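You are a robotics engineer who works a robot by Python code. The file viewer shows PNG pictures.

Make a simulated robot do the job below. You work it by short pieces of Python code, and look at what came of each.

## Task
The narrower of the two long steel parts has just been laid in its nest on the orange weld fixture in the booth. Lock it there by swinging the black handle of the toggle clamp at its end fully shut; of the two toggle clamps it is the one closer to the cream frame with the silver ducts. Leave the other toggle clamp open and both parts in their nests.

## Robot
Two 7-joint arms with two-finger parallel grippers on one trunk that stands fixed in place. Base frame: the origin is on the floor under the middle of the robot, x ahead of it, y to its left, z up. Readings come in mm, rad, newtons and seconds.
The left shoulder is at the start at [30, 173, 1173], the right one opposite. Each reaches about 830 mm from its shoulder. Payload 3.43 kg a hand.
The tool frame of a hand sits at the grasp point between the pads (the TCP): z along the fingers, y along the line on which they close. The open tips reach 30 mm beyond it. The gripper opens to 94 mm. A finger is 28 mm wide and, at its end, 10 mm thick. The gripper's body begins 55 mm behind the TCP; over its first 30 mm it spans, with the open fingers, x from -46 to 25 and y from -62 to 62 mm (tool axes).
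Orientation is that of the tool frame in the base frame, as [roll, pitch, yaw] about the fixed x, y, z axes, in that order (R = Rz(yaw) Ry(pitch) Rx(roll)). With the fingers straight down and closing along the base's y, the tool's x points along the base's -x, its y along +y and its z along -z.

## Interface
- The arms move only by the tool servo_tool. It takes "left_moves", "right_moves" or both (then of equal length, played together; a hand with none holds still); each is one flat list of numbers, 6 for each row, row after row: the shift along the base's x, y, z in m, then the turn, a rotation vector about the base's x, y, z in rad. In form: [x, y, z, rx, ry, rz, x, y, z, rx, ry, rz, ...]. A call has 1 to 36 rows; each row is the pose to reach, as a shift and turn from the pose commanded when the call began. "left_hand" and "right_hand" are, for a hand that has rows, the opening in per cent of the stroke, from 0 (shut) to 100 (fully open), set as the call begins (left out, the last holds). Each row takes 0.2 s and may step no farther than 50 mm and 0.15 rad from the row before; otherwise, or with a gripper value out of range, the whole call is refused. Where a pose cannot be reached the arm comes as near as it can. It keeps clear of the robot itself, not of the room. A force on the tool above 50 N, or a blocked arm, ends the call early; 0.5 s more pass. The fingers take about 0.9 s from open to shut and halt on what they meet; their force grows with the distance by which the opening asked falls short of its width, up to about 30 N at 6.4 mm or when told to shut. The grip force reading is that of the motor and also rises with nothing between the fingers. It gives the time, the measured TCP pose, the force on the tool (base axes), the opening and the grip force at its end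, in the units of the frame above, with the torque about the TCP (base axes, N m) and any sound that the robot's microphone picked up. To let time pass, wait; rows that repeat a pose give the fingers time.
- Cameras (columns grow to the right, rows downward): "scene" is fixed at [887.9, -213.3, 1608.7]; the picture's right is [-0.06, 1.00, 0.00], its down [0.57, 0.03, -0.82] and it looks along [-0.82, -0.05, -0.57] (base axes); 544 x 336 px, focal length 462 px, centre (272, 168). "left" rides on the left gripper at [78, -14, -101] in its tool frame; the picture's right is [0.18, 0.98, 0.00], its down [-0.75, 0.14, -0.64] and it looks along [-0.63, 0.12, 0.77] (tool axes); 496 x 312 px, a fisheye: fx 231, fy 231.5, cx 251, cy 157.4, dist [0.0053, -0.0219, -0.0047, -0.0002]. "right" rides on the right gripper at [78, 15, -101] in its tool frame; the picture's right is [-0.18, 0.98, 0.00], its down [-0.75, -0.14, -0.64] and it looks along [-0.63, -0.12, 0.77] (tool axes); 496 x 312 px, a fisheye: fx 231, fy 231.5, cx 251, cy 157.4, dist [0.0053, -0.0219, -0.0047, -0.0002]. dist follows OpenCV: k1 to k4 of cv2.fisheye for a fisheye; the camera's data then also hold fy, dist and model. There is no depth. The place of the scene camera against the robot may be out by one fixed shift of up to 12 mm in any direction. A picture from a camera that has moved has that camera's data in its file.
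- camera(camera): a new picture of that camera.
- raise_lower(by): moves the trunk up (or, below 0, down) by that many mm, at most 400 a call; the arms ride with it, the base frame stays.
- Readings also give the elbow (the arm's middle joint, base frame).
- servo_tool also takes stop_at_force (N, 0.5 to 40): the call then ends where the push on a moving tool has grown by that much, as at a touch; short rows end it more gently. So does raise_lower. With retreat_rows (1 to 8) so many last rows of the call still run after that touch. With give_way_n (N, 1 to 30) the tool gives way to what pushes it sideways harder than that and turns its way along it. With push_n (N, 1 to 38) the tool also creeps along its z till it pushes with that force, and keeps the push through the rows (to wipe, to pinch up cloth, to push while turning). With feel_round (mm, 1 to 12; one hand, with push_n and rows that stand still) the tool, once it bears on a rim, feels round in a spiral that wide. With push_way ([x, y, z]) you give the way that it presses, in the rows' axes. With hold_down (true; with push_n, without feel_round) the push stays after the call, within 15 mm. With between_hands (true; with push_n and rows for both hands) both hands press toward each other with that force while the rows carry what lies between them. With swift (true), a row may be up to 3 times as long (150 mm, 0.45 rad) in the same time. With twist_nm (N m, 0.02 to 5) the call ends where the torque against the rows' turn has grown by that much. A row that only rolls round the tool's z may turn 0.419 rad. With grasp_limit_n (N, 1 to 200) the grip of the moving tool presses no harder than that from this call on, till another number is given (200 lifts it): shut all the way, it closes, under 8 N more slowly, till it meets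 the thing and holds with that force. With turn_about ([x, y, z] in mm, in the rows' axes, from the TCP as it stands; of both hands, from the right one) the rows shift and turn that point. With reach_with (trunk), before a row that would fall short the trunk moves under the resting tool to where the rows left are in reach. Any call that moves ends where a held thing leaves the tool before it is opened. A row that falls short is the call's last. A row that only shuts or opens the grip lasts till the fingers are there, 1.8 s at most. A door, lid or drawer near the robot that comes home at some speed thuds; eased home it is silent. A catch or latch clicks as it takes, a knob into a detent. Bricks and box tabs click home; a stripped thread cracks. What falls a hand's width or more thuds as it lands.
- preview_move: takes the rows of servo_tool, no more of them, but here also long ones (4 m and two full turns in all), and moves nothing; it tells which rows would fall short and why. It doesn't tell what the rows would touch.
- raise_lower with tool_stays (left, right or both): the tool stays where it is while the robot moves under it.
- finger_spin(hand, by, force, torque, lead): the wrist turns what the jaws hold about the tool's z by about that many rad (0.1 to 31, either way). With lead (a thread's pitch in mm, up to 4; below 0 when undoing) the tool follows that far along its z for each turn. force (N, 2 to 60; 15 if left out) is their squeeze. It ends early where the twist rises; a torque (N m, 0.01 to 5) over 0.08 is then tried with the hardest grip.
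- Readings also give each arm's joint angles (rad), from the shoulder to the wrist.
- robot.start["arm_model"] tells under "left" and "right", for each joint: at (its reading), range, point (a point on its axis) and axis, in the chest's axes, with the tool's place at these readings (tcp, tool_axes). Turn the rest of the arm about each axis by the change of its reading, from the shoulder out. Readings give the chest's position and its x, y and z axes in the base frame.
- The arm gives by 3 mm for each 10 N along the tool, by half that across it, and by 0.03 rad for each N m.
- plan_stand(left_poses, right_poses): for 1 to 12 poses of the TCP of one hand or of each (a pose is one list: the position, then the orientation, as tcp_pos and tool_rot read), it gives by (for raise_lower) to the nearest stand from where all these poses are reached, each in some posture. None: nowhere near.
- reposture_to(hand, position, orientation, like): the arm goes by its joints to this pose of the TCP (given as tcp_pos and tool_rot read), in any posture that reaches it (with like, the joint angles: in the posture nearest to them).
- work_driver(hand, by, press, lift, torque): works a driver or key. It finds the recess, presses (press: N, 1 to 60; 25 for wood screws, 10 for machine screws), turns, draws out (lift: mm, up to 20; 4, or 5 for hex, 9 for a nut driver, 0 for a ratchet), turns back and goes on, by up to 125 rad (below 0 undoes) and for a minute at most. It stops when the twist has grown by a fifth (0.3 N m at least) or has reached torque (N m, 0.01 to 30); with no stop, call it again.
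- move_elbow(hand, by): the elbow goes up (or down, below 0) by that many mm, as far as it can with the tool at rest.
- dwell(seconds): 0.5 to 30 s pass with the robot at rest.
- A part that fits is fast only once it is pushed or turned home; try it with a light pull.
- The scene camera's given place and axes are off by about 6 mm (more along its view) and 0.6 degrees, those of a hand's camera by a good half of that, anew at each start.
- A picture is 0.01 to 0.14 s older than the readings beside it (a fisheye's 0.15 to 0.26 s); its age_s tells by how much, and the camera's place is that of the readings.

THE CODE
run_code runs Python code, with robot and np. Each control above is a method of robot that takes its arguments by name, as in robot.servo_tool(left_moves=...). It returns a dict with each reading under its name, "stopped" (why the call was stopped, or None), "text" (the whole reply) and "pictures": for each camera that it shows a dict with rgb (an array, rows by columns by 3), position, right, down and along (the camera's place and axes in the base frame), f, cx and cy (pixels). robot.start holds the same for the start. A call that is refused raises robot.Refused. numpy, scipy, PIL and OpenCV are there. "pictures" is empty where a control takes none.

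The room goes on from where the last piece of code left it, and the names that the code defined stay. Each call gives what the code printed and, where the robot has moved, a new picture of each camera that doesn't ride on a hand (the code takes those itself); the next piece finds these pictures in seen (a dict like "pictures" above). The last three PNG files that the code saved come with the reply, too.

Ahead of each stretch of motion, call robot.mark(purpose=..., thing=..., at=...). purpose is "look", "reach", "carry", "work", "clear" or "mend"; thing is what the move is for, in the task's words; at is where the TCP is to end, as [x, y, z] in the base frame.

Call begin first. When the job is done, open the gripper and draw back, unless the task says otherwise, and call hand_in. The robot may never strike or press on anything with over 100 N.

Request:
begin()

```text
The code runs in /workdir/runs/start0.
clock: 0.0
left_tcp_pos: [427.9, -30.5, 1304.4]
left_tool_rot: [-3.141, -0.001, -3.141]
left_force: [-0.1, -0.4, 0.6]
left_torque: [0.0, -0.01, -0.04]
left_width: 94.1
left_grasp_force: 0.0
left_joint angles: [-0.646, 0.567, 0.019, 1.147, -0.284, 1.646, 0.672]
left_elbow: [190.4, 147.9, 1452.5]
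right_tcp_pos: [270.6, -400.5, 1257.6]
right_tool_rot: [3.14, 0.0, -3.141]
right_force: [1.3, -0.1, -0.3]
right_torque: [-0.04, 0.0, 0.03]
right_width: 93.9
right_grasp_force: 0.0
right_joint angles: [0.494, -0.213, 0.042, 1.812, -0.311, 1.393, -0.421]
right_elbow: [0.4, -265.7, 1481.5]
trunk travel left (down, up): [-290.0, 120.0]
chest position: [0.4, 0.4, 1173.1]
chest axes: [[1.0, 0.0, 0.0], [0.0, 1.0, 0.0], [0.0, 0.0, 1.0]]
at 0 s; pictures: scene
```

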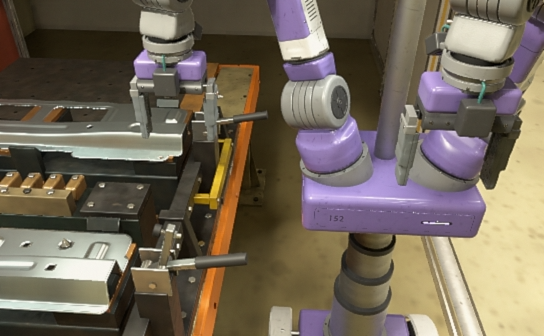

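```python
from PIL import Image
import json
def sv(p,name,s=2):
    im=Image.fromarray(p['rgb']); im=im.resize((im.width*s,im.height*s),Image.LANCZOS); im.save(name)
P={}
for c in ['scene','left','right']:
    r=robot.camera(camera=c)
    p=r['pictures'][c]; P[c]=p
    print(c,{k:v for k,v in p.items() if k!='rgb'})
    sv(p,c+'0.png',3)
print(robot.start['arm_model'])
print(robot.start.keys())
```

```text
scene {'position': array([ 887.9, -213.3, 1608.7]), 'right': array([-0.0597,  0.9982,  0.    ]), 'down': array([ 0.5693,  0.034 , -0.8214]), 'along': array([-0.82  , -0.049 , -0.5703]), 'f': 461.6, 'cx': 272.0, 'cy': 168.0, 'age_s': 0.101}
left {'position': array([ 351.1,  -43.2, 1406.2]), 'right': array([-1.850e-01,  9.827e-01, -1.000e-04]), 'down': array([0.7529, 0.1419, 0.6427]), 'along': array([ 0.6316,  0.1188, -0.7662]), 'f': 231.0, 'cx': 251.0, 'cy': 157.4, 'fy': 231.5, 'dist': array([ 0.0053, -0.0219, -0.0047, -0.0002]), 'model': 'fisheye', 'age_s': 0.262}
right {'position': array([ 192.8, -384.4, 1358.4]), 'right': array([ 1.844e-01,  9.828e-01, -8.000e-04]), 'down': array([ 0.7541, -0.1409,  0.6415]), 'along': array([ 0.6303, -0.1189, -0.7672]), 'f': 231.0, 'cx': 251.0, 'cy': 157.4, 'fy': 231.5, 'dist': array([ 0.0053, -0.0219, -0.0047, -0.0002]), 'model': 'fisheye', 'age_s': 0.221}
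{'left': {'at': [-0.64507, 0.56706, 0.01833, 1.14616, -0.28466, 1.64619, 0.67143], 'range': [[-2.25147, 2.25147], [-1.46608, 2.05949], [-2.56563, 2.56563], [0.03491, 2.56563], [-2.86234, 2.86234], [-2.00713, 2.00713], [-3.00197, 3.00197]], 'point': [[30.0, 119.2, -148.5], [30.0, 173.4, 0.0], [71.5, 172.1, 87.4], [191.9, 144.9, 279.6], [270.4, 95.3, 320.7], [428.5, -30.3, 336.0], [428.5, -30.3, 266.0]], 'axis': [[0.0, 0.3429, 0.9394], [0.6013, 0.7506, -0.274], [-0.4292, 0.0142, -0.9031], [0.6136, 0.7383, -0.28], [-0.7808, 0.6203, -0.0753], [0.6221, 0.783, 0.0], [-0.0001, 0.0, 1.0]], 'slides': [False, False, False, False, False, False, False], 'tcp': [428.5, -30.3, 131.0], 'tool_axes': [[-1.0, -0.0001, -0.0001], [-0.0001, 1.0, 0.0], [0.0001, 0.0, -1.0]]}, 'right': {'at': [0.4934, -0.21241, 0.04119, 1.81113, -0.3098, 1.39347, -0.42028], 'range': [[-2.25147, 2.25147], [-1.46608, 2.05949], [-2.56563, 2.56563], [0.03491, 2.56563], [-2.86234, 2.86234], [-2.00713, 2.00713], [-3.00197, 3.00197]], 'point': [[30.0, -119.2, -148.5], [30.0, -173.4, 0.0], [12.0, -196.8, 92.1], [1.4, -268.1, 308.9], [88.0, -318.6, 325.4], [269.8, -399.9, 289.6], [269.8, -399.9, 219.6]], 'axis': [[0.0, 0.3429, -0.9394], [0.4736, 0.8274, 0.302], [-0.1856, -0.2414, 0.9525], [0.4377, 0.8475, 0.3001], [0.8986, -0.4016, -0.1766], [0.408, 0.913, 0.0], [-0.0001, 0.0001, -1.0]], 'slides': [False, False, False, False, False, False, False], 'tcp': [269.8, -399.9, 84.6], 'tool_axes': [[-1.0, 0.0, 0.0001], [0.0, 1.0, 0.0001], [-0.0001, 0.0001, -1.0]]}}
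dict_keys(['stopped', 'text', 'clock', 'left_tcp_pos', 'left_tool_rot', 'left_force', 'left_torque', 'left_width', 'left_grasp_force', 'left_joint angles', 'left_elbow', 'right_tcp_pos', 'right_tool_rot', 'right_force', 'right_torque', 'right_width', 'right_grasp_force', 'right_joint angles', 'right_elbow', 'trunk travel left (down, up)', 'chest position', 'chest axes', 'pictures', 'arm_model'])
at 0 s; pictures: scene0.png, left0.png, right0.png
```

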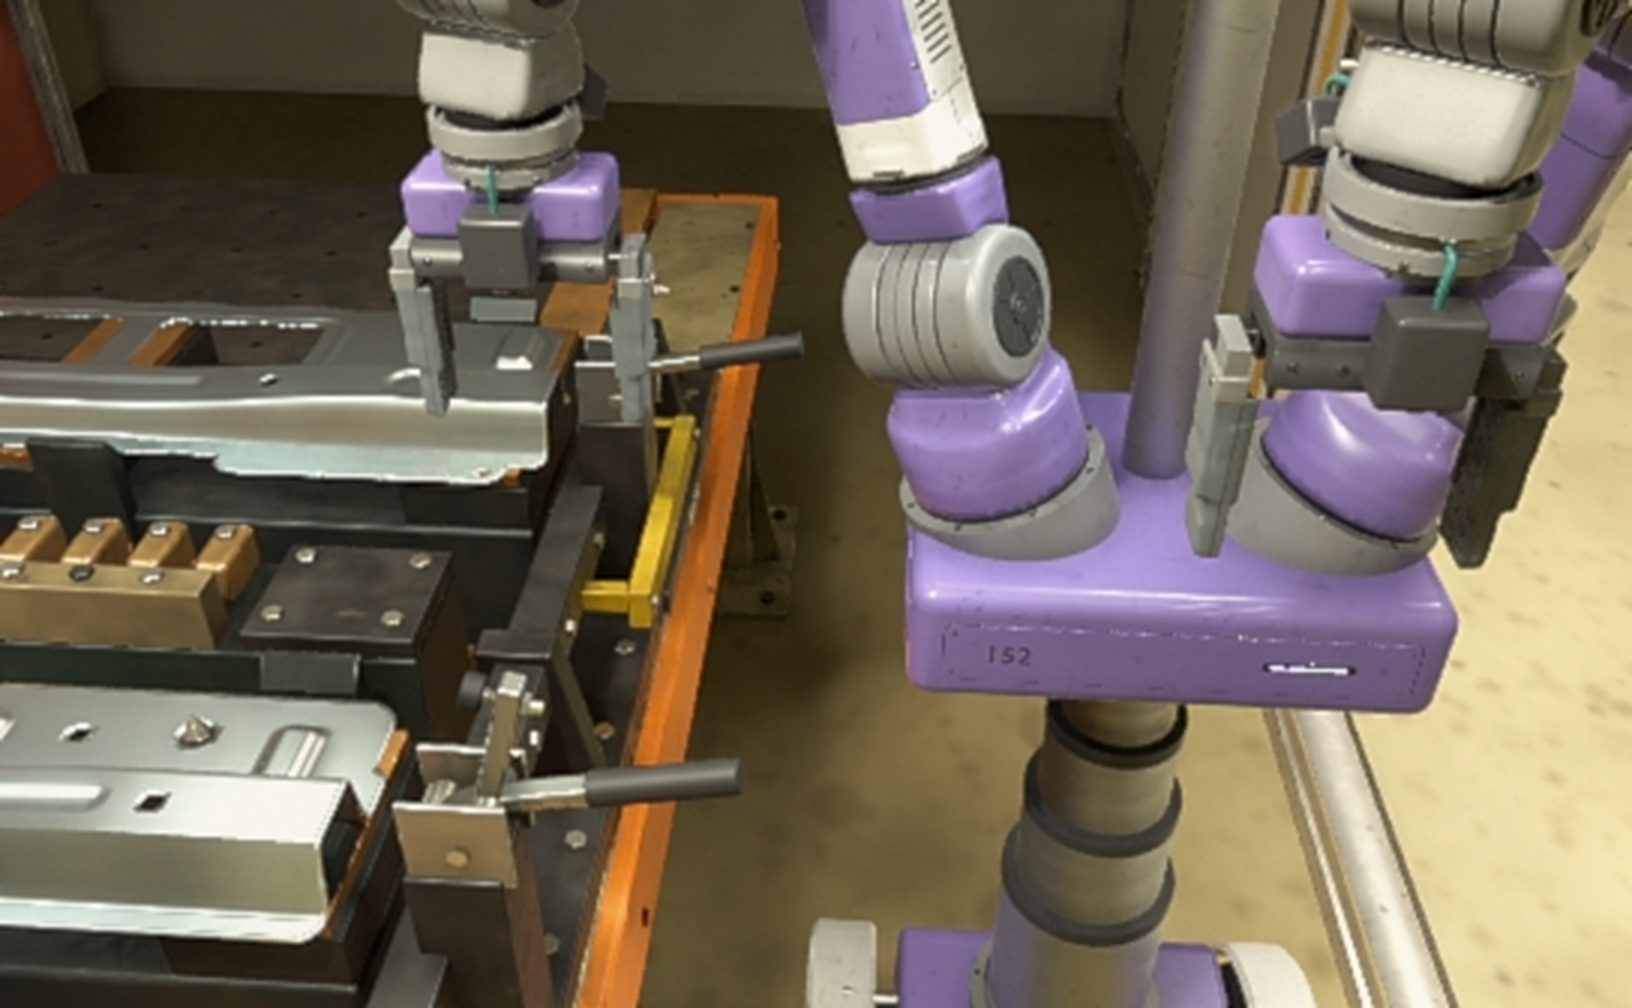

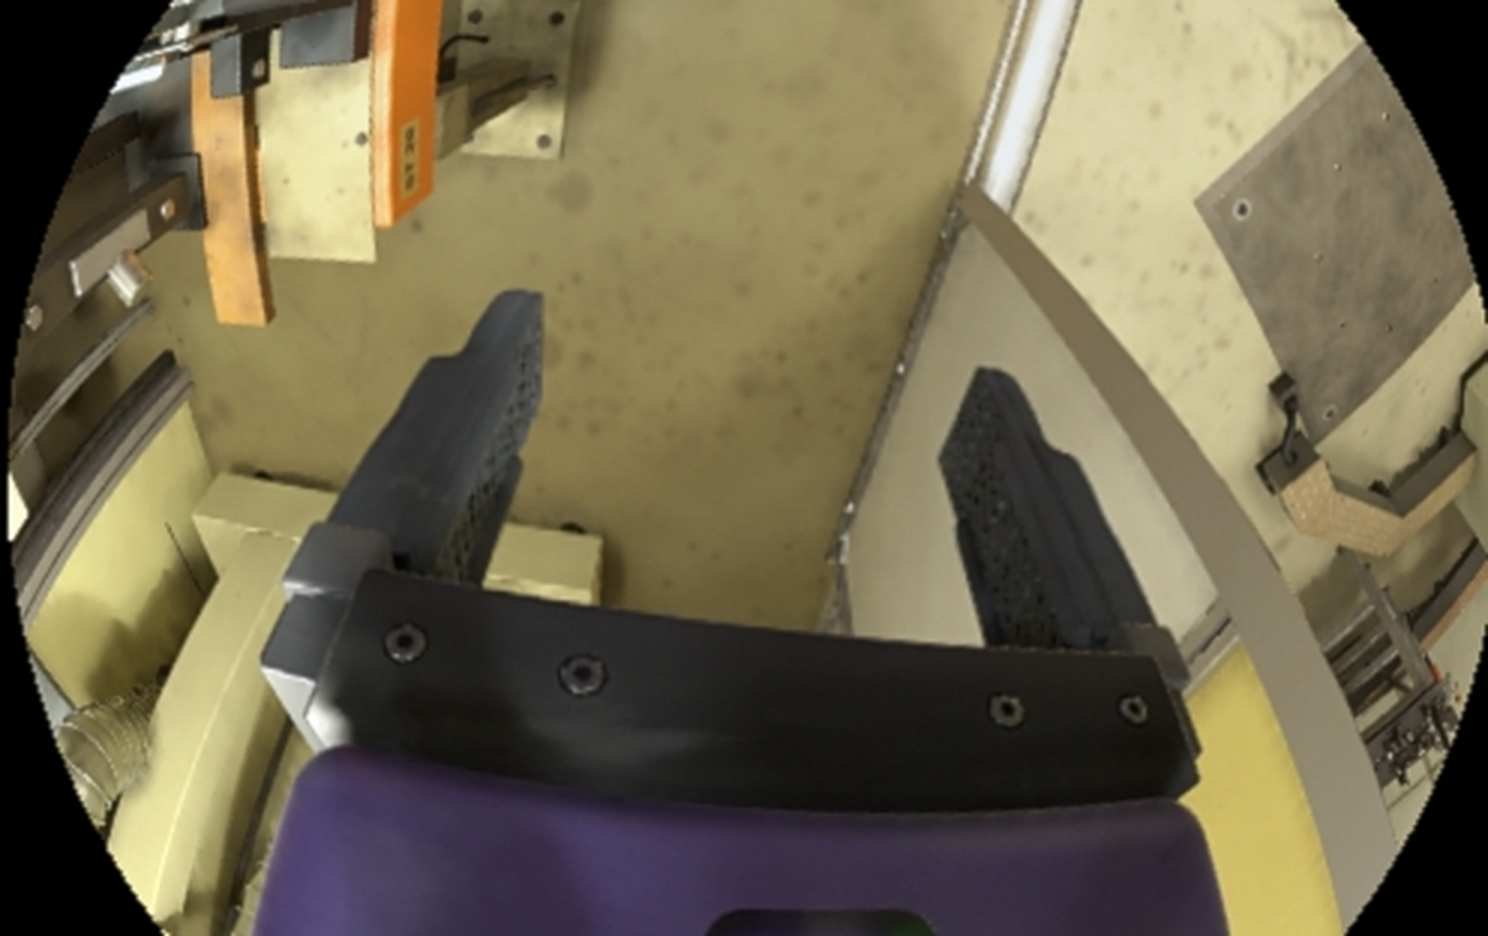

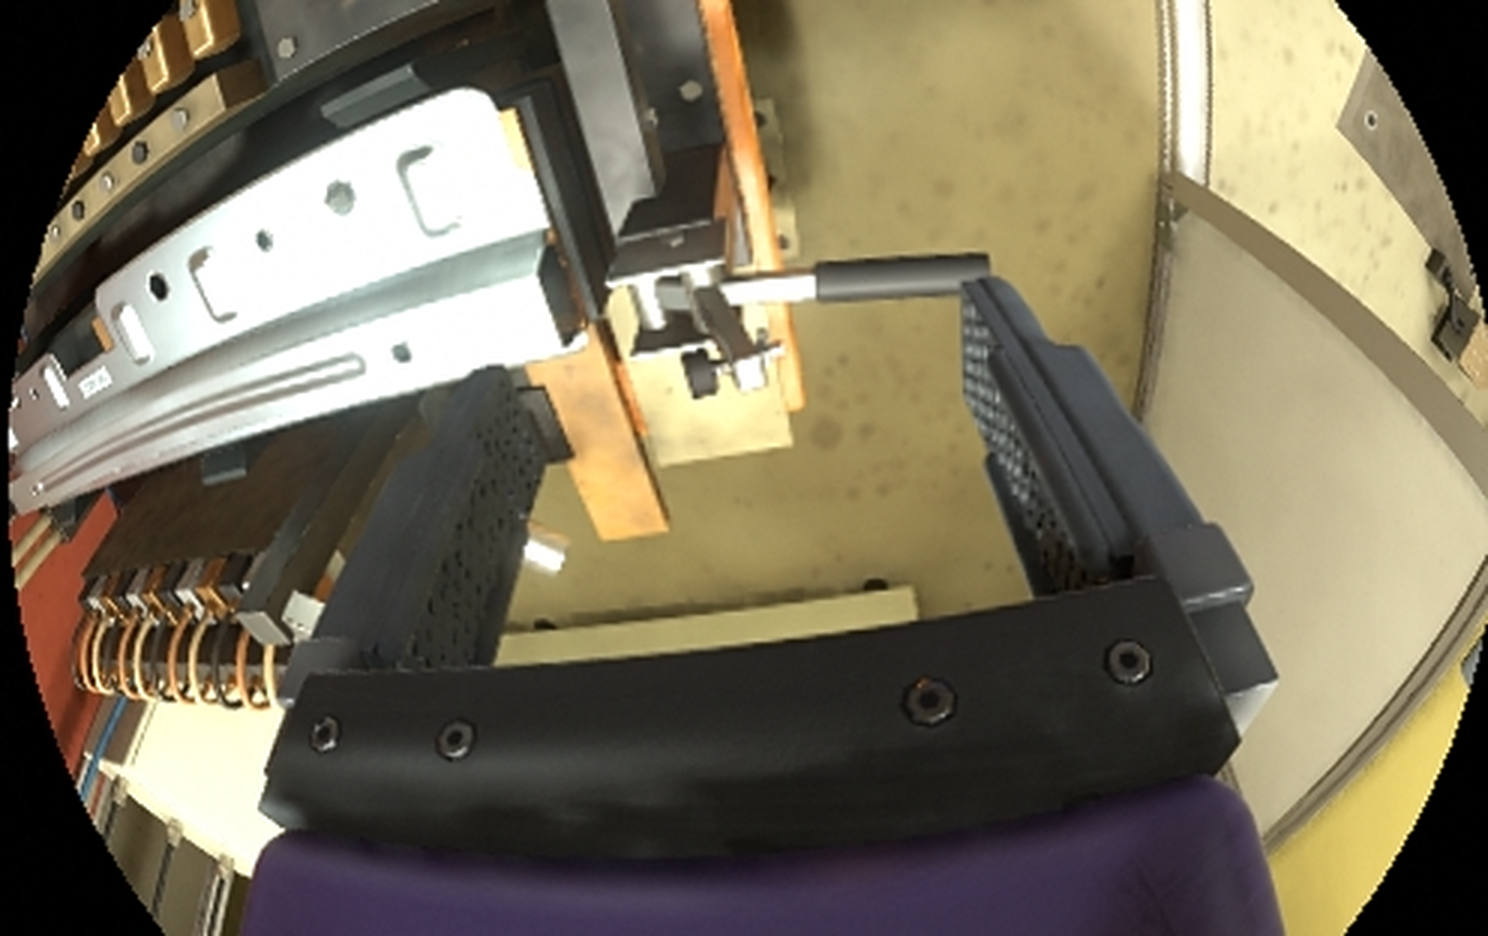

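```python
import cv2
def ray(p,u,v):
    if p.get('model')=='fisheye':
        K=np.array([[p['f'],0,p['cx']],[0,p['fy'],p['cy']],[0,0,1.]])
        xy=cv2.fisheye.undistortPoints(np.array([[[u,v]]],float),K,np.array(p['dist'],float)).ravel()
    else:
        xy=np.array([(u-p['cx'])/p['f'],(v-p['cy'])/p['f']])
    d=p['right']*xy[0]+p['down']*xy[1]+p['along']
    return np.array(p['position'],float),d/np.linalg.norm(d)
def proj(p,X):
    d=np.array(X,float)-p['position']
    c=np.array([d@p['right'],d@p['down'],d@p['along']])
    if p.get('model')=='fisheye':
        r=np.hypot(c[0],c[1]); th=np.arctan2(r,c[2]); k=p['dist']
        td=th*(1+k[0]*th**2+k[1]*th**4+k[2]*th**6+k[3]*th**8)
        return np.array([p['cx']+p['f']*td*c[0]/r,p['cy']+p['fy']*td*c[1]/r])
    return np.array([p['cx']+p['f']*c[0]/c[2],p['cy']+p['f']*c[1]/c[2]])
def tri(*obs):
    A=np.zeros((3,3));b=np.zeros(3);R=[]
    for p,u,v in obs:
        o,d=ray(p,u,v);M=np.eye(3)-np.outer(d,d);A+=M;b+=M@o;R.append((o,M))
    X=np.linalg.solve(A,b)
    return X.round(1),[round(float(np.linalg.norm(M@(X-o))),1) for o,M in R]
from PIL import ImageDraw
def crop(p,box,name,s=10,pts=None,step=10):
    im=Image.fromarray(p['rgb']).crop(box); im=im.resize((im.width*s,im.height*s),Image.BICUBIC)
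    d=ImageDraw.Draw(im)
    for u in range((box[0]//step+1)*step,box[2],step):
        x=(u-box[0]+.5)*s; d.line([(x,0),(x,8)],fill=(0,255,255)); d.text((x+2,8),str(u),fill=(0,255,255))
    for v in range((box[1]//step+1)*step,box[3],step):
        y=(v-box[1]+.5)*s; d.line([(0,y),(8,y)],fill=(0,255,255)); d.text((10,y-5),str(v),fill=(0,255,255))
    for X in (pts or []):
        u,v=proj(p,X); x=(u-box[0]+.5)*s;y=(v-box[1]+.5)*s
        d.ellipse([x-4,y-4,x+4,y+4],outline=(255,0,0),width=2)
    im.save(name)
crop(P['scene'],(100,205,260,325),'a.png',9)
crop(P['right'],(170,55,345,150),'b.png',9)
crop(P['scene'],(160,80,285,170),'c.png',10)
print(tri((P['scene'],247,258.3),(P['right'],329.5,90.5)))
print(tri((P['scene'],195,262.5),(P['right'],271.5,93.5)))
```

```text
(array([ 343.5, -290. , 1043.5]), [2.3, 2.3])
(array([ 343. , -379. , 1028.2]), [1.7, 1.7])
at 0 s; pictures: a.png, b.png, c.png
```

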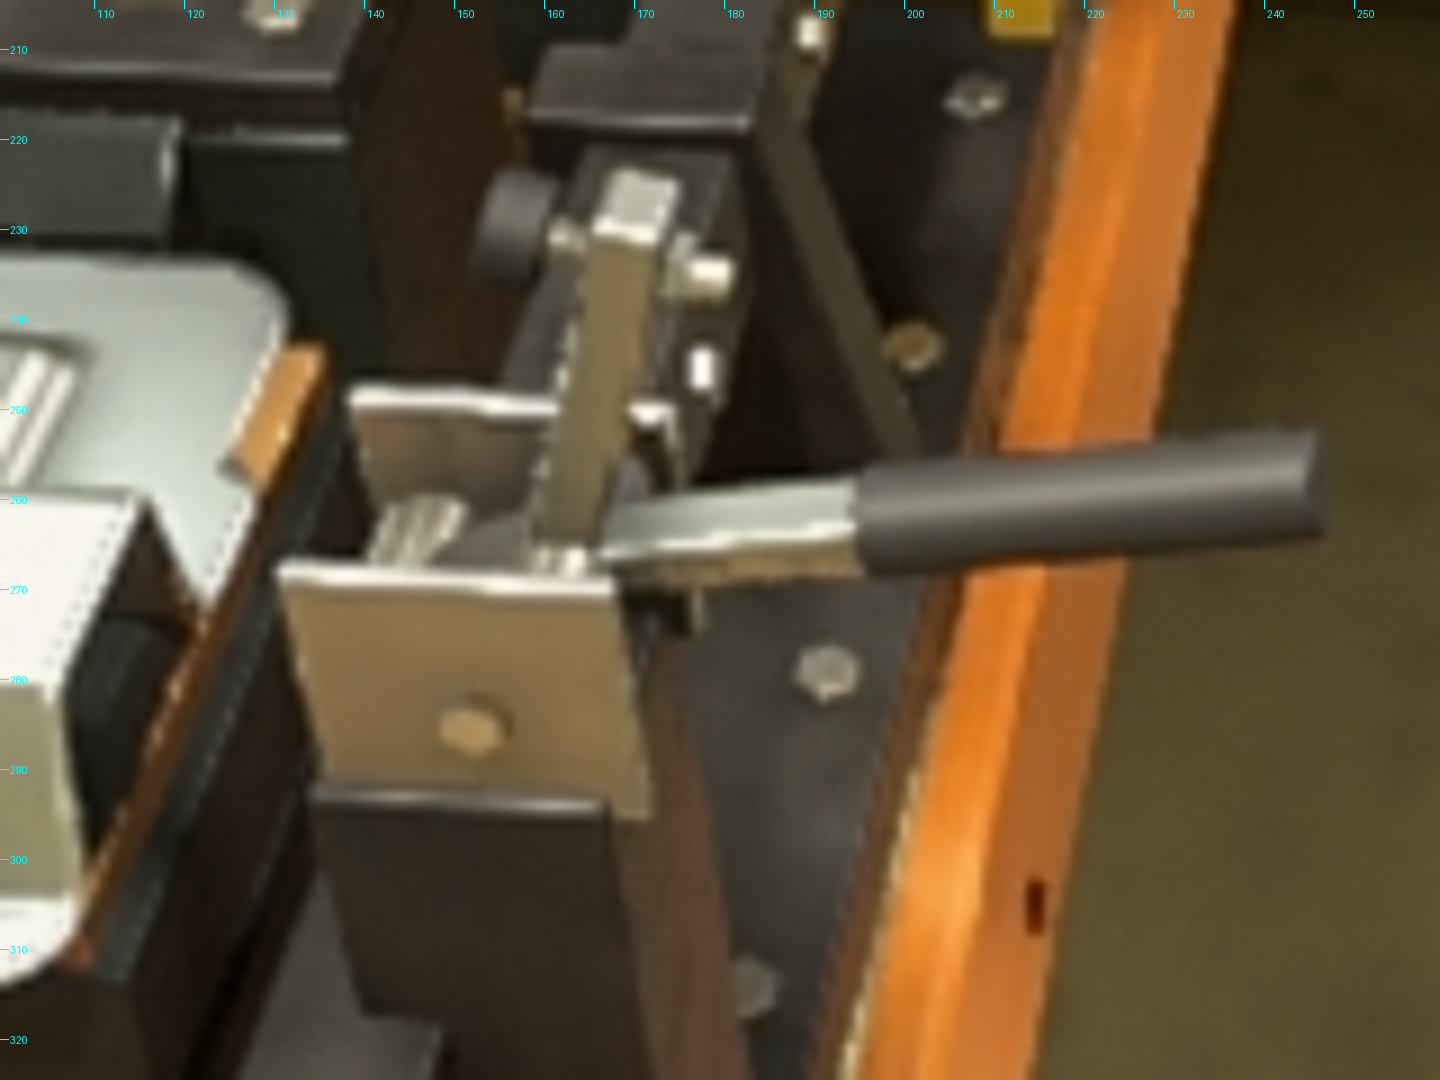

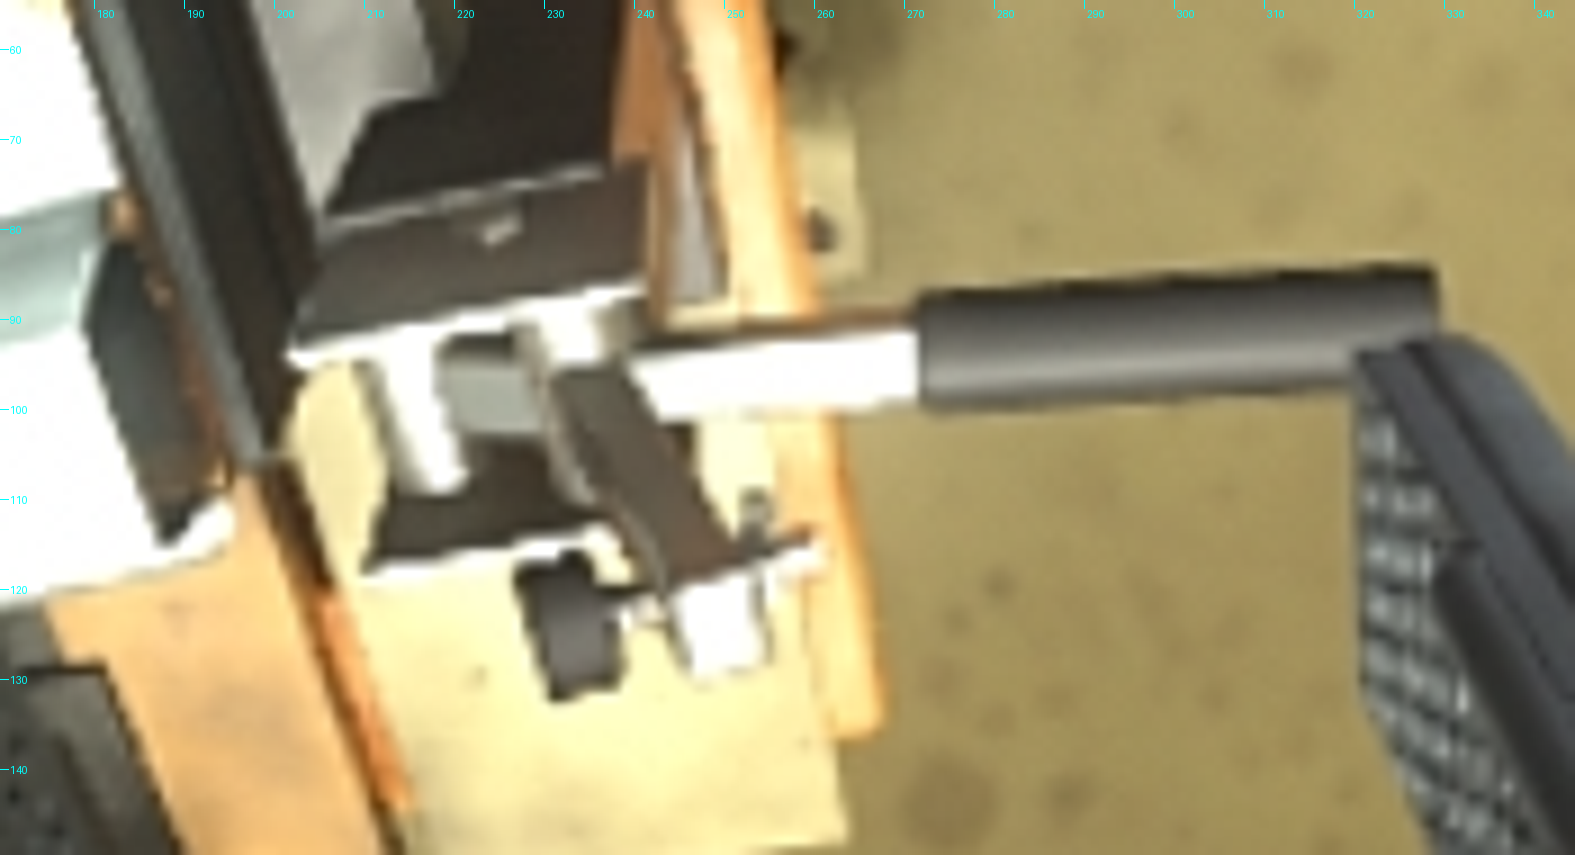

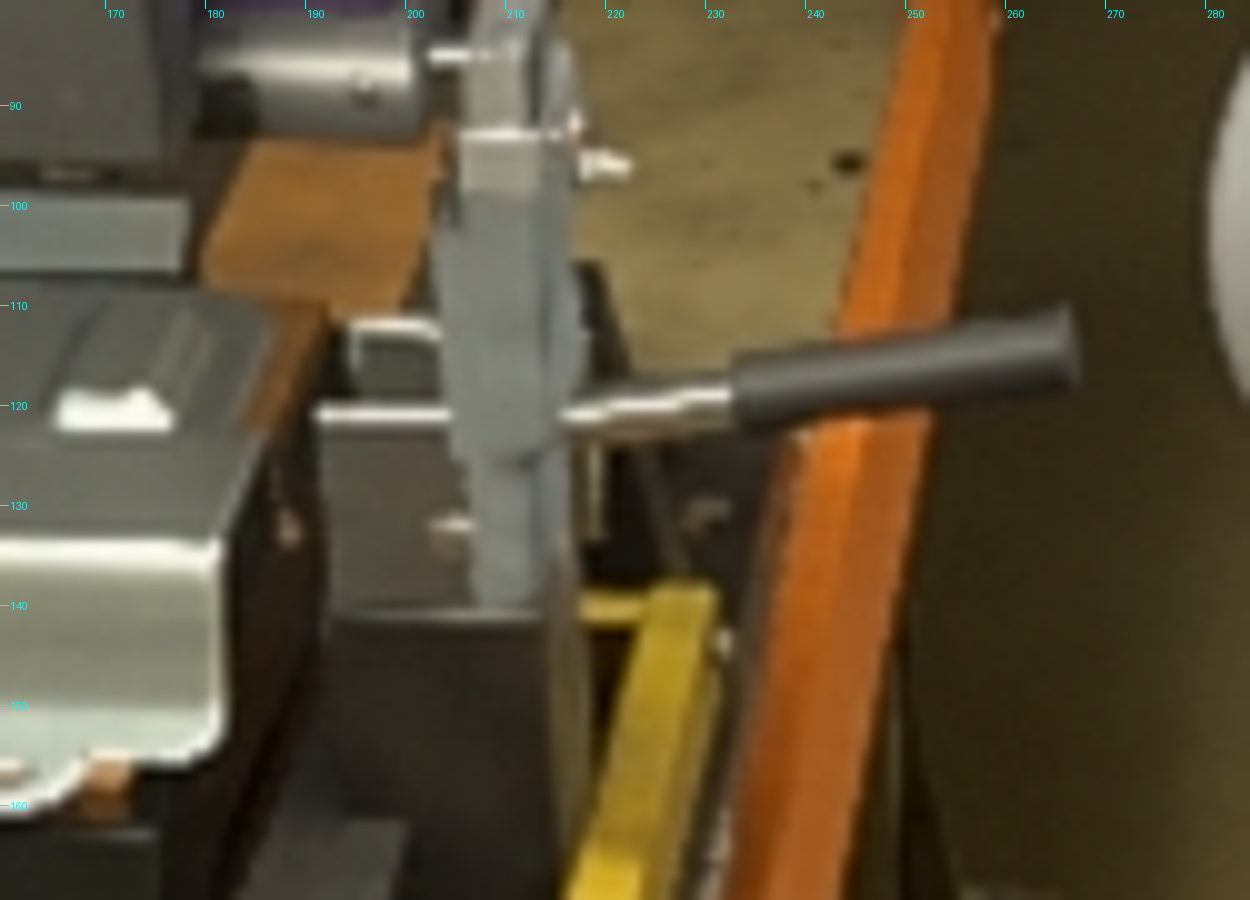

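```python
S=P['scene'];Rr=P['right']
def hit(p,u,v,ax,val):
    o,d=ray(p,u,v);t=(val-o[ax])/d[ax];return (o+t*d).round(1)
print('plate -x top -y corner',tri((S,138.5,248.7),(Rr,201.5,94)))
print('plate -x top +y corner',tri((S,174,250.3),(Rr,241,86.8)))
print('plate +x top -y corner',tri((S,130.5,268),(Rr,209.7,119)))
print('plate +x top +y corner',tri((S,167.5,269.7),(Rr,248,112)))
print('arm end',tri((S,170,227),(Rr,249.3,124)))
print('pad',tri((S,156.5,229.5),(Rr,232.5,124)))
print('bolt end',tri((S,180.5,235),(Rr,260.5,116)))
print('cross pin',tri((S,145,265),(Rr,215.5,101)))
for x in [360,365,370,375]:
    print(x,'pin +x',hit(S,151.8,285.7,0,x),'plate corners',hit(S,130.5,268,0,x),hit(S,167.5,269.7,0,x),hit(S,171.7,295.5,0,x),hit(S,135,292.5,0,x))
for x in [310,315,320,325]:
    print(x,'pin -x',hit(Rr,225,80,0,x),'plate corners',hit(Rr,201.5,94,0,x),hit(Rr,241,86.8,0,x),hit(Rr,241.5,71.5,0,x),hit(Rr,206,80,0,x))
for uv in [(161,266),(163,260),(170,227),(195,262.5),(247,258.3),(145,265),(168,264)]:
    print(uv,hit(S,*uv,0,343))
for uv in [(232,91),(249.3,124),(271.5,93.5),(329,90),(215.5,101),(219,98)]:
    print(uv,hit(Rr,*uv,0,343))
crop(S,(125,215,200,300),'a.png',14)
crop(Rr,(195,65,280,140),'b.png',14)
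```

```text
plate -x top -y corner (array([ 320.2, -483.7, 1033. ]), [2.7, 2.7])
plate -x top +y corner (array([ 321.1, -421.1, 1033.2]), [3.1, 3.1])
plate +x top -y corner (array([ 366. , -483.4, 1033.7]), [2.7, 2.7])
plate +x top +y corner (array([ 366.1, -420.2, 1033.1]), [1.9, 1.9])
arm end (array([ 343.3, -412.7, 1107.9]), [2.5, 2.5])
pad (array([ 343.2, -435.3, 1101.3]), [2.2, 2.2])
bolt end (array([ 343.7, -397.6, 1091.5]), [2.7, 2.7])
cross pin (array([ 343.3, -468.7, 1017.7]), [3.4, 3.4])
360 pin +x [ 360.  -453.7  984.4] plate corners [ 360.  -483.8 1026.4] [ 360.  -420.6 1026.4] [ 360.  -421.7  961. ] [ 360.  -486.8  964.3]
365 pin +x [ 365.  -451.4  990.3] plate corners [ 365.  -481.3 1031.9] [ 365.  -418.7 1031.9] [ 365.  -419.7  967.2] [ 365.  -484.2  970.4]
370 pin +x [ 370.  -449.2  996.2] plate corners [ 370.  -478.7 1037.5] [ 370.  -416.7 1037.4] [ 370.  -417.7  973.3] [ 370.  -481.6  976.6]
375 pin +x [ 375.  -446.9 1002.1] plate corners [ 375.  -476.1 1043. ] [ 375.  -414.7 1042.9] [ 375.  -415.8  979.4] [ 375.  -479.   982.7]
310 pin -x [ 310.  -447.2 1022.4] plate corners [ 310.  -477.8 1060.6] [ 310.  -420.5 1063.1] [ 310.  -422.3  996. ] [ 310.  -481.5 1002.6]
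315 pin -x [ 315.  -449.9 1008. ] plate corners [ 315.  -481.8 1047.9] [ 315.  -422.  1050.5] [ 315.  -424.   980.6] [ 315.  -485.6  987.4]
320 pin -x [ 320.  -452.5  993.7] plate corners [ 320.  -485.8 1035.2] [ 320.  -423.6 1037.9] [ 320.  -425.6  965.1] [ 320.  -489.7  972.3]
325 pin -x [ 325.  -455.2  979.4] plate corners [ 325.  -489.8 1022.5] [ 325.  -425.1 1025.3] [ 325.  -427.2  949.6] [ 325.  -493.9  957.1]
(161, 266) [ 343.  -437.6 1016.1]
(163, 260) [ 343.  -432.  1031.1]
(170, 227) [ 343.  -410.2 1107.4]
(195, 262.5) [ 343.  -377.2 1028.5]
(247, 258.3) [ 343.  -287.8 1044. ]
(145, 265) [ 343.  -465.4 1016.8]
(168, 264) [ 343.  -424.6 1021.9]
(232, 91) [ 343.  -446.   991.6]
(249.3, 124) [ 343.  -415.  1109.6]
(271.5, 93.5) [ 343.  -380.6 1029.1]
(329, 90) [ 343.  -293.1 1043.6]
(215.5, 101) [ 343.  -471.4 1020.4]
(219, 98) [ 343.  -466.7 1011. ]
at 0 s; pictures: a.png, b.png
```

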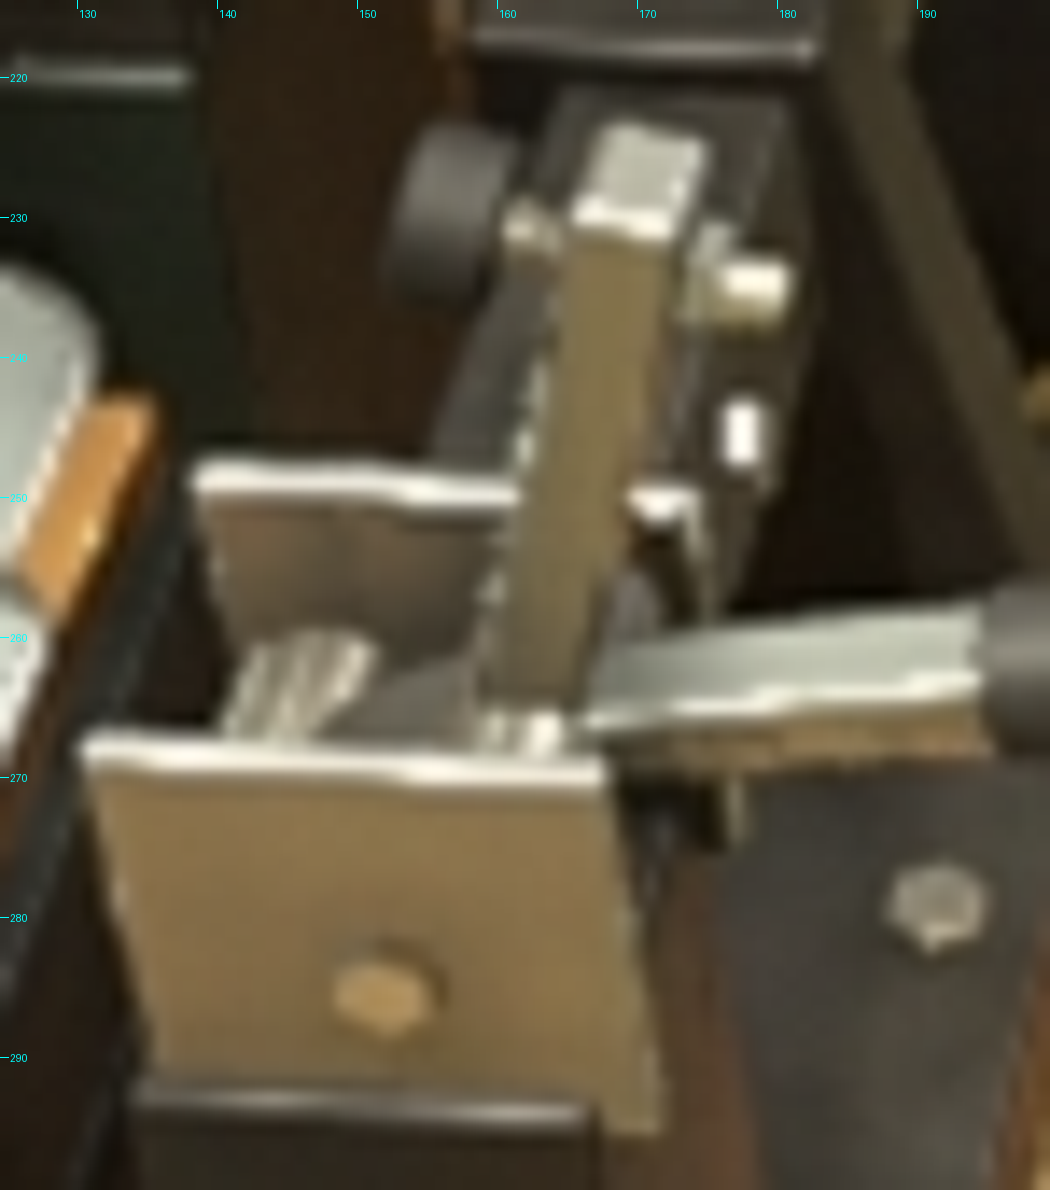

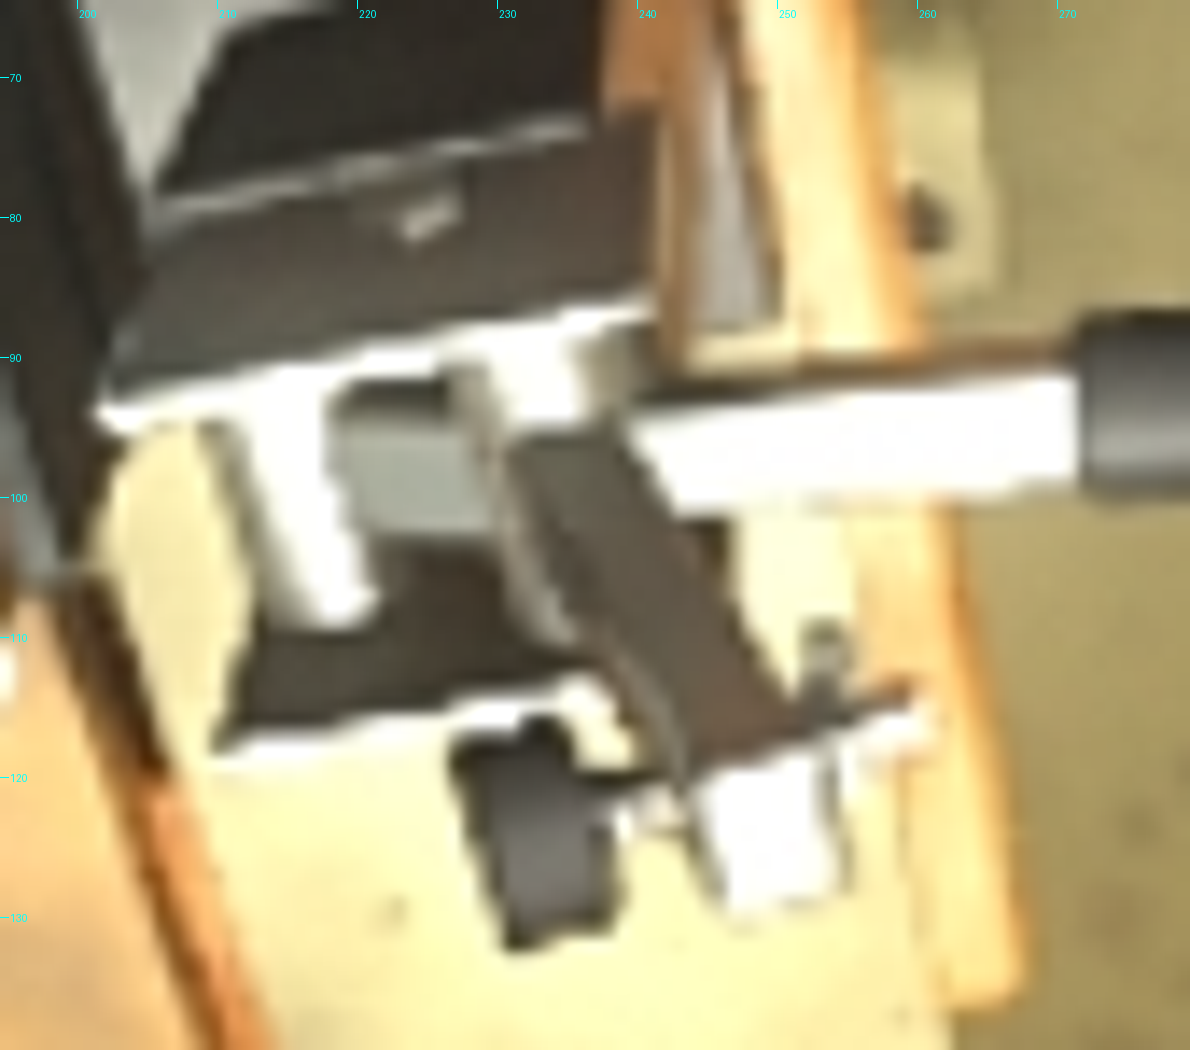

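```python
from scipy.spatial.transform import Rotation as Rot
piv=np.array([343,-468.5,1013.])
def hp(a,r): a=np.radians(a); return piv+r*np.array([0,np.cos(a),np.sin(a)])
p0=np.array(robot.start['right_tcp_pos']); R0=Rot.from_euler('xyz',robot.start['right_tool_rot'])
Rdown=Rot.from_euler('xyz',[np.pi,0,np.pi])
def hR(a): return Rot.from_rotvec([np.radians(a-90),0,0])*Rdown
def rows(poses,p0,R0):
    out=[]
    for p,R in poses: out+=list((np.array(p)-p0)/1000)+list((R*R0.inv()).as_rotvec())
    return [float(x) for x in out]
poses=[(hp(10,230),hR(10)),(hp(10,158),hR(10))]+[(hp(a,158),hR(a)) for a in range(20,121,10)]
r=robot.preview_move(right_moves=rows(poses,p0,R0)); print(r['text'])
# other landmarks
print('part top corner',tri((S,115,260),(Rr,179,89)), tri((S,105.5,280.5),(Rr,187.5,115.5)))
print('far handle',hit(S,267,114.5,2,1043.5),hit(S,233,118.5,2,1028.2))
crop(P['left'],(0,0,200,312),'a.png',4)
```

```text
every row is in reach
part top corner (array([ 316. , -532.5,  997.4]), [1.2, 1.2]) (array([ 367.5, -531.7, 1001.7]), [2.4, 2.4])
far handle [-165.3 -289.1 1043.5] [-166.6 -378.2 1028.2]
at 0 s; pictures: scene, a.png
```

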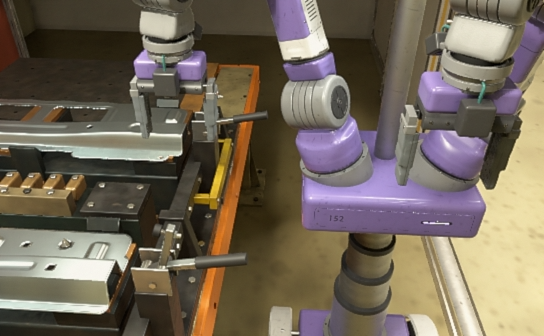

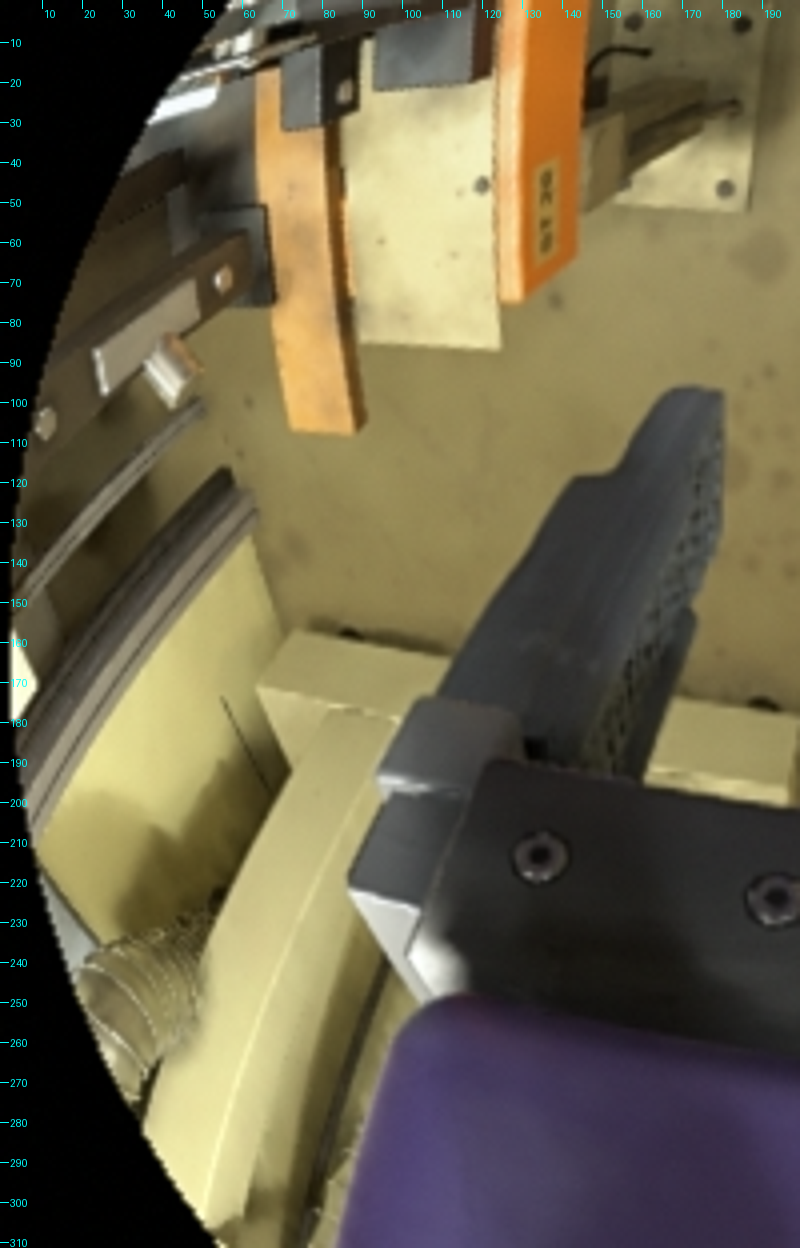

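```python
AM=robot.start['arm_model']
def fk(hand,q,chest):
    m=AM[hand];R=np.eye(3);t=np.zeros(3);pts=[];axs=[]
    for i in range(7):
        a=np.array(m['axis'][i]);a/=np.linalg.norm(a);p=np.array(m['point'][i])
        pts.append(R@p+t+chest);axs.append(R@a)
        Ri=Rot.from_rotvec(a*(q[i]-m['at'][i])).as_matrix()
        t=R@(p-Ri@p)+t;R=R@Ri
    return R@np.array(m['tcp'])+t+chest,R@np.array(m['tool_axes']).T,np.array(pts),np.array(axs)
def ik(hand,q,p,R,chest):
    q=np.array(q,float)
    for _ in range(50):
        x,Rm,pts,axs=fk(hand,q,chest)
        e=np.r_[(p-x)/1000,(R*Rot.from_matrix(Rm).inv()).as_rotvec()*.3]
        J=np.array([np.r_[np.cross(a,x-c)/1000,a*.3] for a,c in zip(axs,pts)]).T
        q+=J.T@np.linalg.solve(J@J.T+1e-5*np.eye(6),e)
    return q
chest=np.array(robot.start['chest position'])
pre=hp(10,228)
c1=p0+np.array([30,110,-40]);c2=hp(10,275)+np.array([0,0,25])
N=15;path=[]
from scipy.spatial.transform import Slerp
sl=Slerp([0,1],Rot.concatenate([R0,hR(10)]))
for i in range(1,N+1):
    u=i/N;s=0.5*u+0.5*(3*u*u-2*u**3)
    p=(1-s)**3*p0+3*(1-s)**2*s*c1+3*(1-s)*s*s*c2+s**3*pre
    path.append((p,sl(1-(1-s)**1.25)))
H=np.array([hp(10,r) for r in range(40,182,2)])
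q=robot.start['right_joint angles'];pp,Rp=p0,R0
for p,R in path+[(hp(a,158),hR(a)) for a in range(10,111,10)]:
    q=ik('right',q,p,R,chest);pts=fk('right',q,chest)[2]
    F=np.array([p+R.apply([x,y,z]) for x in(-14,0,14) for y in(-40,-30,30,40) for z in(-30,0,30)])
    print(p.round(),round(np.linalg.norm(p-pp)),round((R*Rp.inv()).magnitude(),3),'clr',round(np.min(np.linalg.norm(F[:,None]-H[None],axis=2))-10),q.round(2),'elb',pts[3].round(),'wr',pts[5].round());pp,Rp=p,R
print(robot.preview_move(right_moves=rows(path,p0,R0))['text'])
```

```text
[ 274. -387. 1252.] 14 0.069 clr 181 [ 0.48 -0.23  0.1   1.88 -0.37  1.35 -0.33] elb [  -3. -263. 1483.] wr [ 274. -374. 1457.]
[ 279. -371. 1245.] 19 0.088 clr 167 [ 0.46 -0.25  0.17  1.96 -0.46  1.3  -0.2 ] elb [  -7. -259. 1484.] wr [ 279. -339. 1447.]
[ 285. -352. 1234.] 23 0.103 clr 149 [ 0.45 -0.25  0.27  2.04 -0.56  1.26 -0.03] elb [  -7. -256. 1484.] wr [ 285. -299. 1432.]
[ 292. -331. 1220.] 26 0.115 clr 129 [ 0.44 -0.22  0.38  2.13 -0.68  1.24  0.17] elb [ 1.000e+00 -2.570e+02  1.485e+03] wr [ 292. -257. 1411.]
[ 299. -310. 1203.] 28 0.122 clr 107 [ 0.42 -0.15  0.5   2.21 -0.82  1.27  0.41] elb [  22. -263. 1485.] wr [ 299. -213. 1383.]
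[ 307. -290. 1184.] 29 0.126 clr 86 [ 0.39 -0.03  0.61  2.26 -0.96  1.35  0.67] elb [  57. -274. 1480.] wr [ 307. -171. 1350.]
[ 314. -272. 1163.] 29 0.126 clr 67 [ 0.34  0.14  0.67  2.3  -1.08  1.48  0.91] elb [ 107. -284. 1468.] wr [ 314. -133. 1313.]
[ 322. -256. 1142.] 27 0.122 clr 52 [ 0.26  0.33  0.68  2.31 -1.17  1.63  1.12] elb [ 162. -286. 1447.] wr [ 322. -100. 1274.]
[ 328. -244. 1122.] 24 0.116 clr 42 [ 0.18  0.5   0.63  2.3  -1.24  1.75  1.27] elb [ 211. -276. 1422.] wr [ 328.  -73. 1235.]
[ 333. -236. 1103.] 21 0.106 clr 36 [ 0.12  0.64  0.57  2.27 -1.28  1.85  1.39] elb [ 248. -261. 1397.] wr [ 333.  -54. 1198.]
[ 337. -232. 1087.] 17 0.094 clr 33 [ 0.07  0.75  0.51  2.24 -1.31  1.92  1.47] elb [ 274. -247. 1374.] wr [ 337.  -42. 1164.]
[ 340. -232. 1074.] 13 0.079 clr 31 [ 0.05  0.84  0.45  2.22 -1.33  1.97  1.52] elb [ 292. -235. 1355.] wr [ 340.  -37. 1136.]
[ 342. -235. 1064.] 10 0.063 clr 29 [ 0.03  0.9   0.41  2.2  -1.36  2.    1.55] elb [ 303. -228. 1340.] wr [ 342.  -36. 1114.]
[ 343. -239. 1057.] 8 0.045 clr 27 [ 0.03  0.93  0.38  2.19 -1.38  2.03  1.58] elb [ 310. -225. 1330.] wr [ 343.  -38. 1098.]
[ 343. -244. 1053.] 7 0.025 clr 25 [ 0.03  0.95  0.35  2.18 -1.39  2.03  1.59] elb [ 313. -224. 1324.] wr [ 343.  -42. 1088.]
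[ 343. -313. 1040.] 70 0.0 clr 20 [ 0.17  0.88  0.27  2.25 -1.58  1.95  1.54] elb [ 299. -268. 1328.] wr [ 343. -111. 1076.]
[ 343. -320. 1067.] 28 0.175 clr -8 [ 0.23  0.68  0.37  2.3  -1.55  1.81  1.39] elb [ 257. -289. 1374.] wr [ 343. -127. 1137.]
[ 343. -332. 1092.] 28 0.175 clr -4 [ 0.32  0.48  0.46  2.32 -1.5   1.63  1.21] elb [ 204. -304. 1413.] wr [ 343. -154. 1194.]
[ 343. -347. 1115.] 28 0.175 clr 19 [ 0.43  0.3   0.51  2.29 -1.41  1.43  0.98] elb [ 150. -309. 1442.] wr [ 343. -190. 1246.]
[ 343. -367. 1134.] 28 0.175 clr 42 [ 0.55  0.14  0.53  2.22 -1.25  1.24  0.72] elb [ 105. -304. 1460.] wr [ 343. -235. 1291.]
[ 343. -390. 1150.] 28 0.175 clr 62 [ 0.65  0.05  0.5   2.12 -1.04  1.11  0.41] elb [  79. -298. 1469.] wr [ 343. -287. 1327.]
[ 343. -414. 1161.] 28 0.175 clr 81 [ 0.74  0.03  0.44  1.98 -0.8   1.06  0.08] elb [  70. -298. 1470.] wr [ 343. -344. 1354.]
[ 343. -441. 1169.] 28 0.175 clr 97 [ 0.81  0.06  0.38  1.82 -0.56  1.1  -0.22] elb [  75. -309. 1464.] wr [ 343. -405. 1370.]
[ 343. -468. 1171.] 28 0.175 clr 109 [ 0.88  0.14  0.33  1.64 -0.36  1.21 -0.45] elb [  88. -330. 1451.] wr [ 343. -468. 1376.]
[ 343. -496. 1169.] 28 0.175 clr 118 [ 0.95  0.25  0.3   1.43 -0.22  1.36 -0.62] elb [ 105. -358. 1429.] wr [ 343. -532. 1370.]
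[ 343. -523. 1161.] 28 0.175 clr 125 [ 1.    0.41  0.29  1.19 -0.11  1.56 -0.74] elb [ 125. -391. 1394.] wr [ 343. -593. 1354.]
every row is in reach
at 0 s; pictures: scene
```

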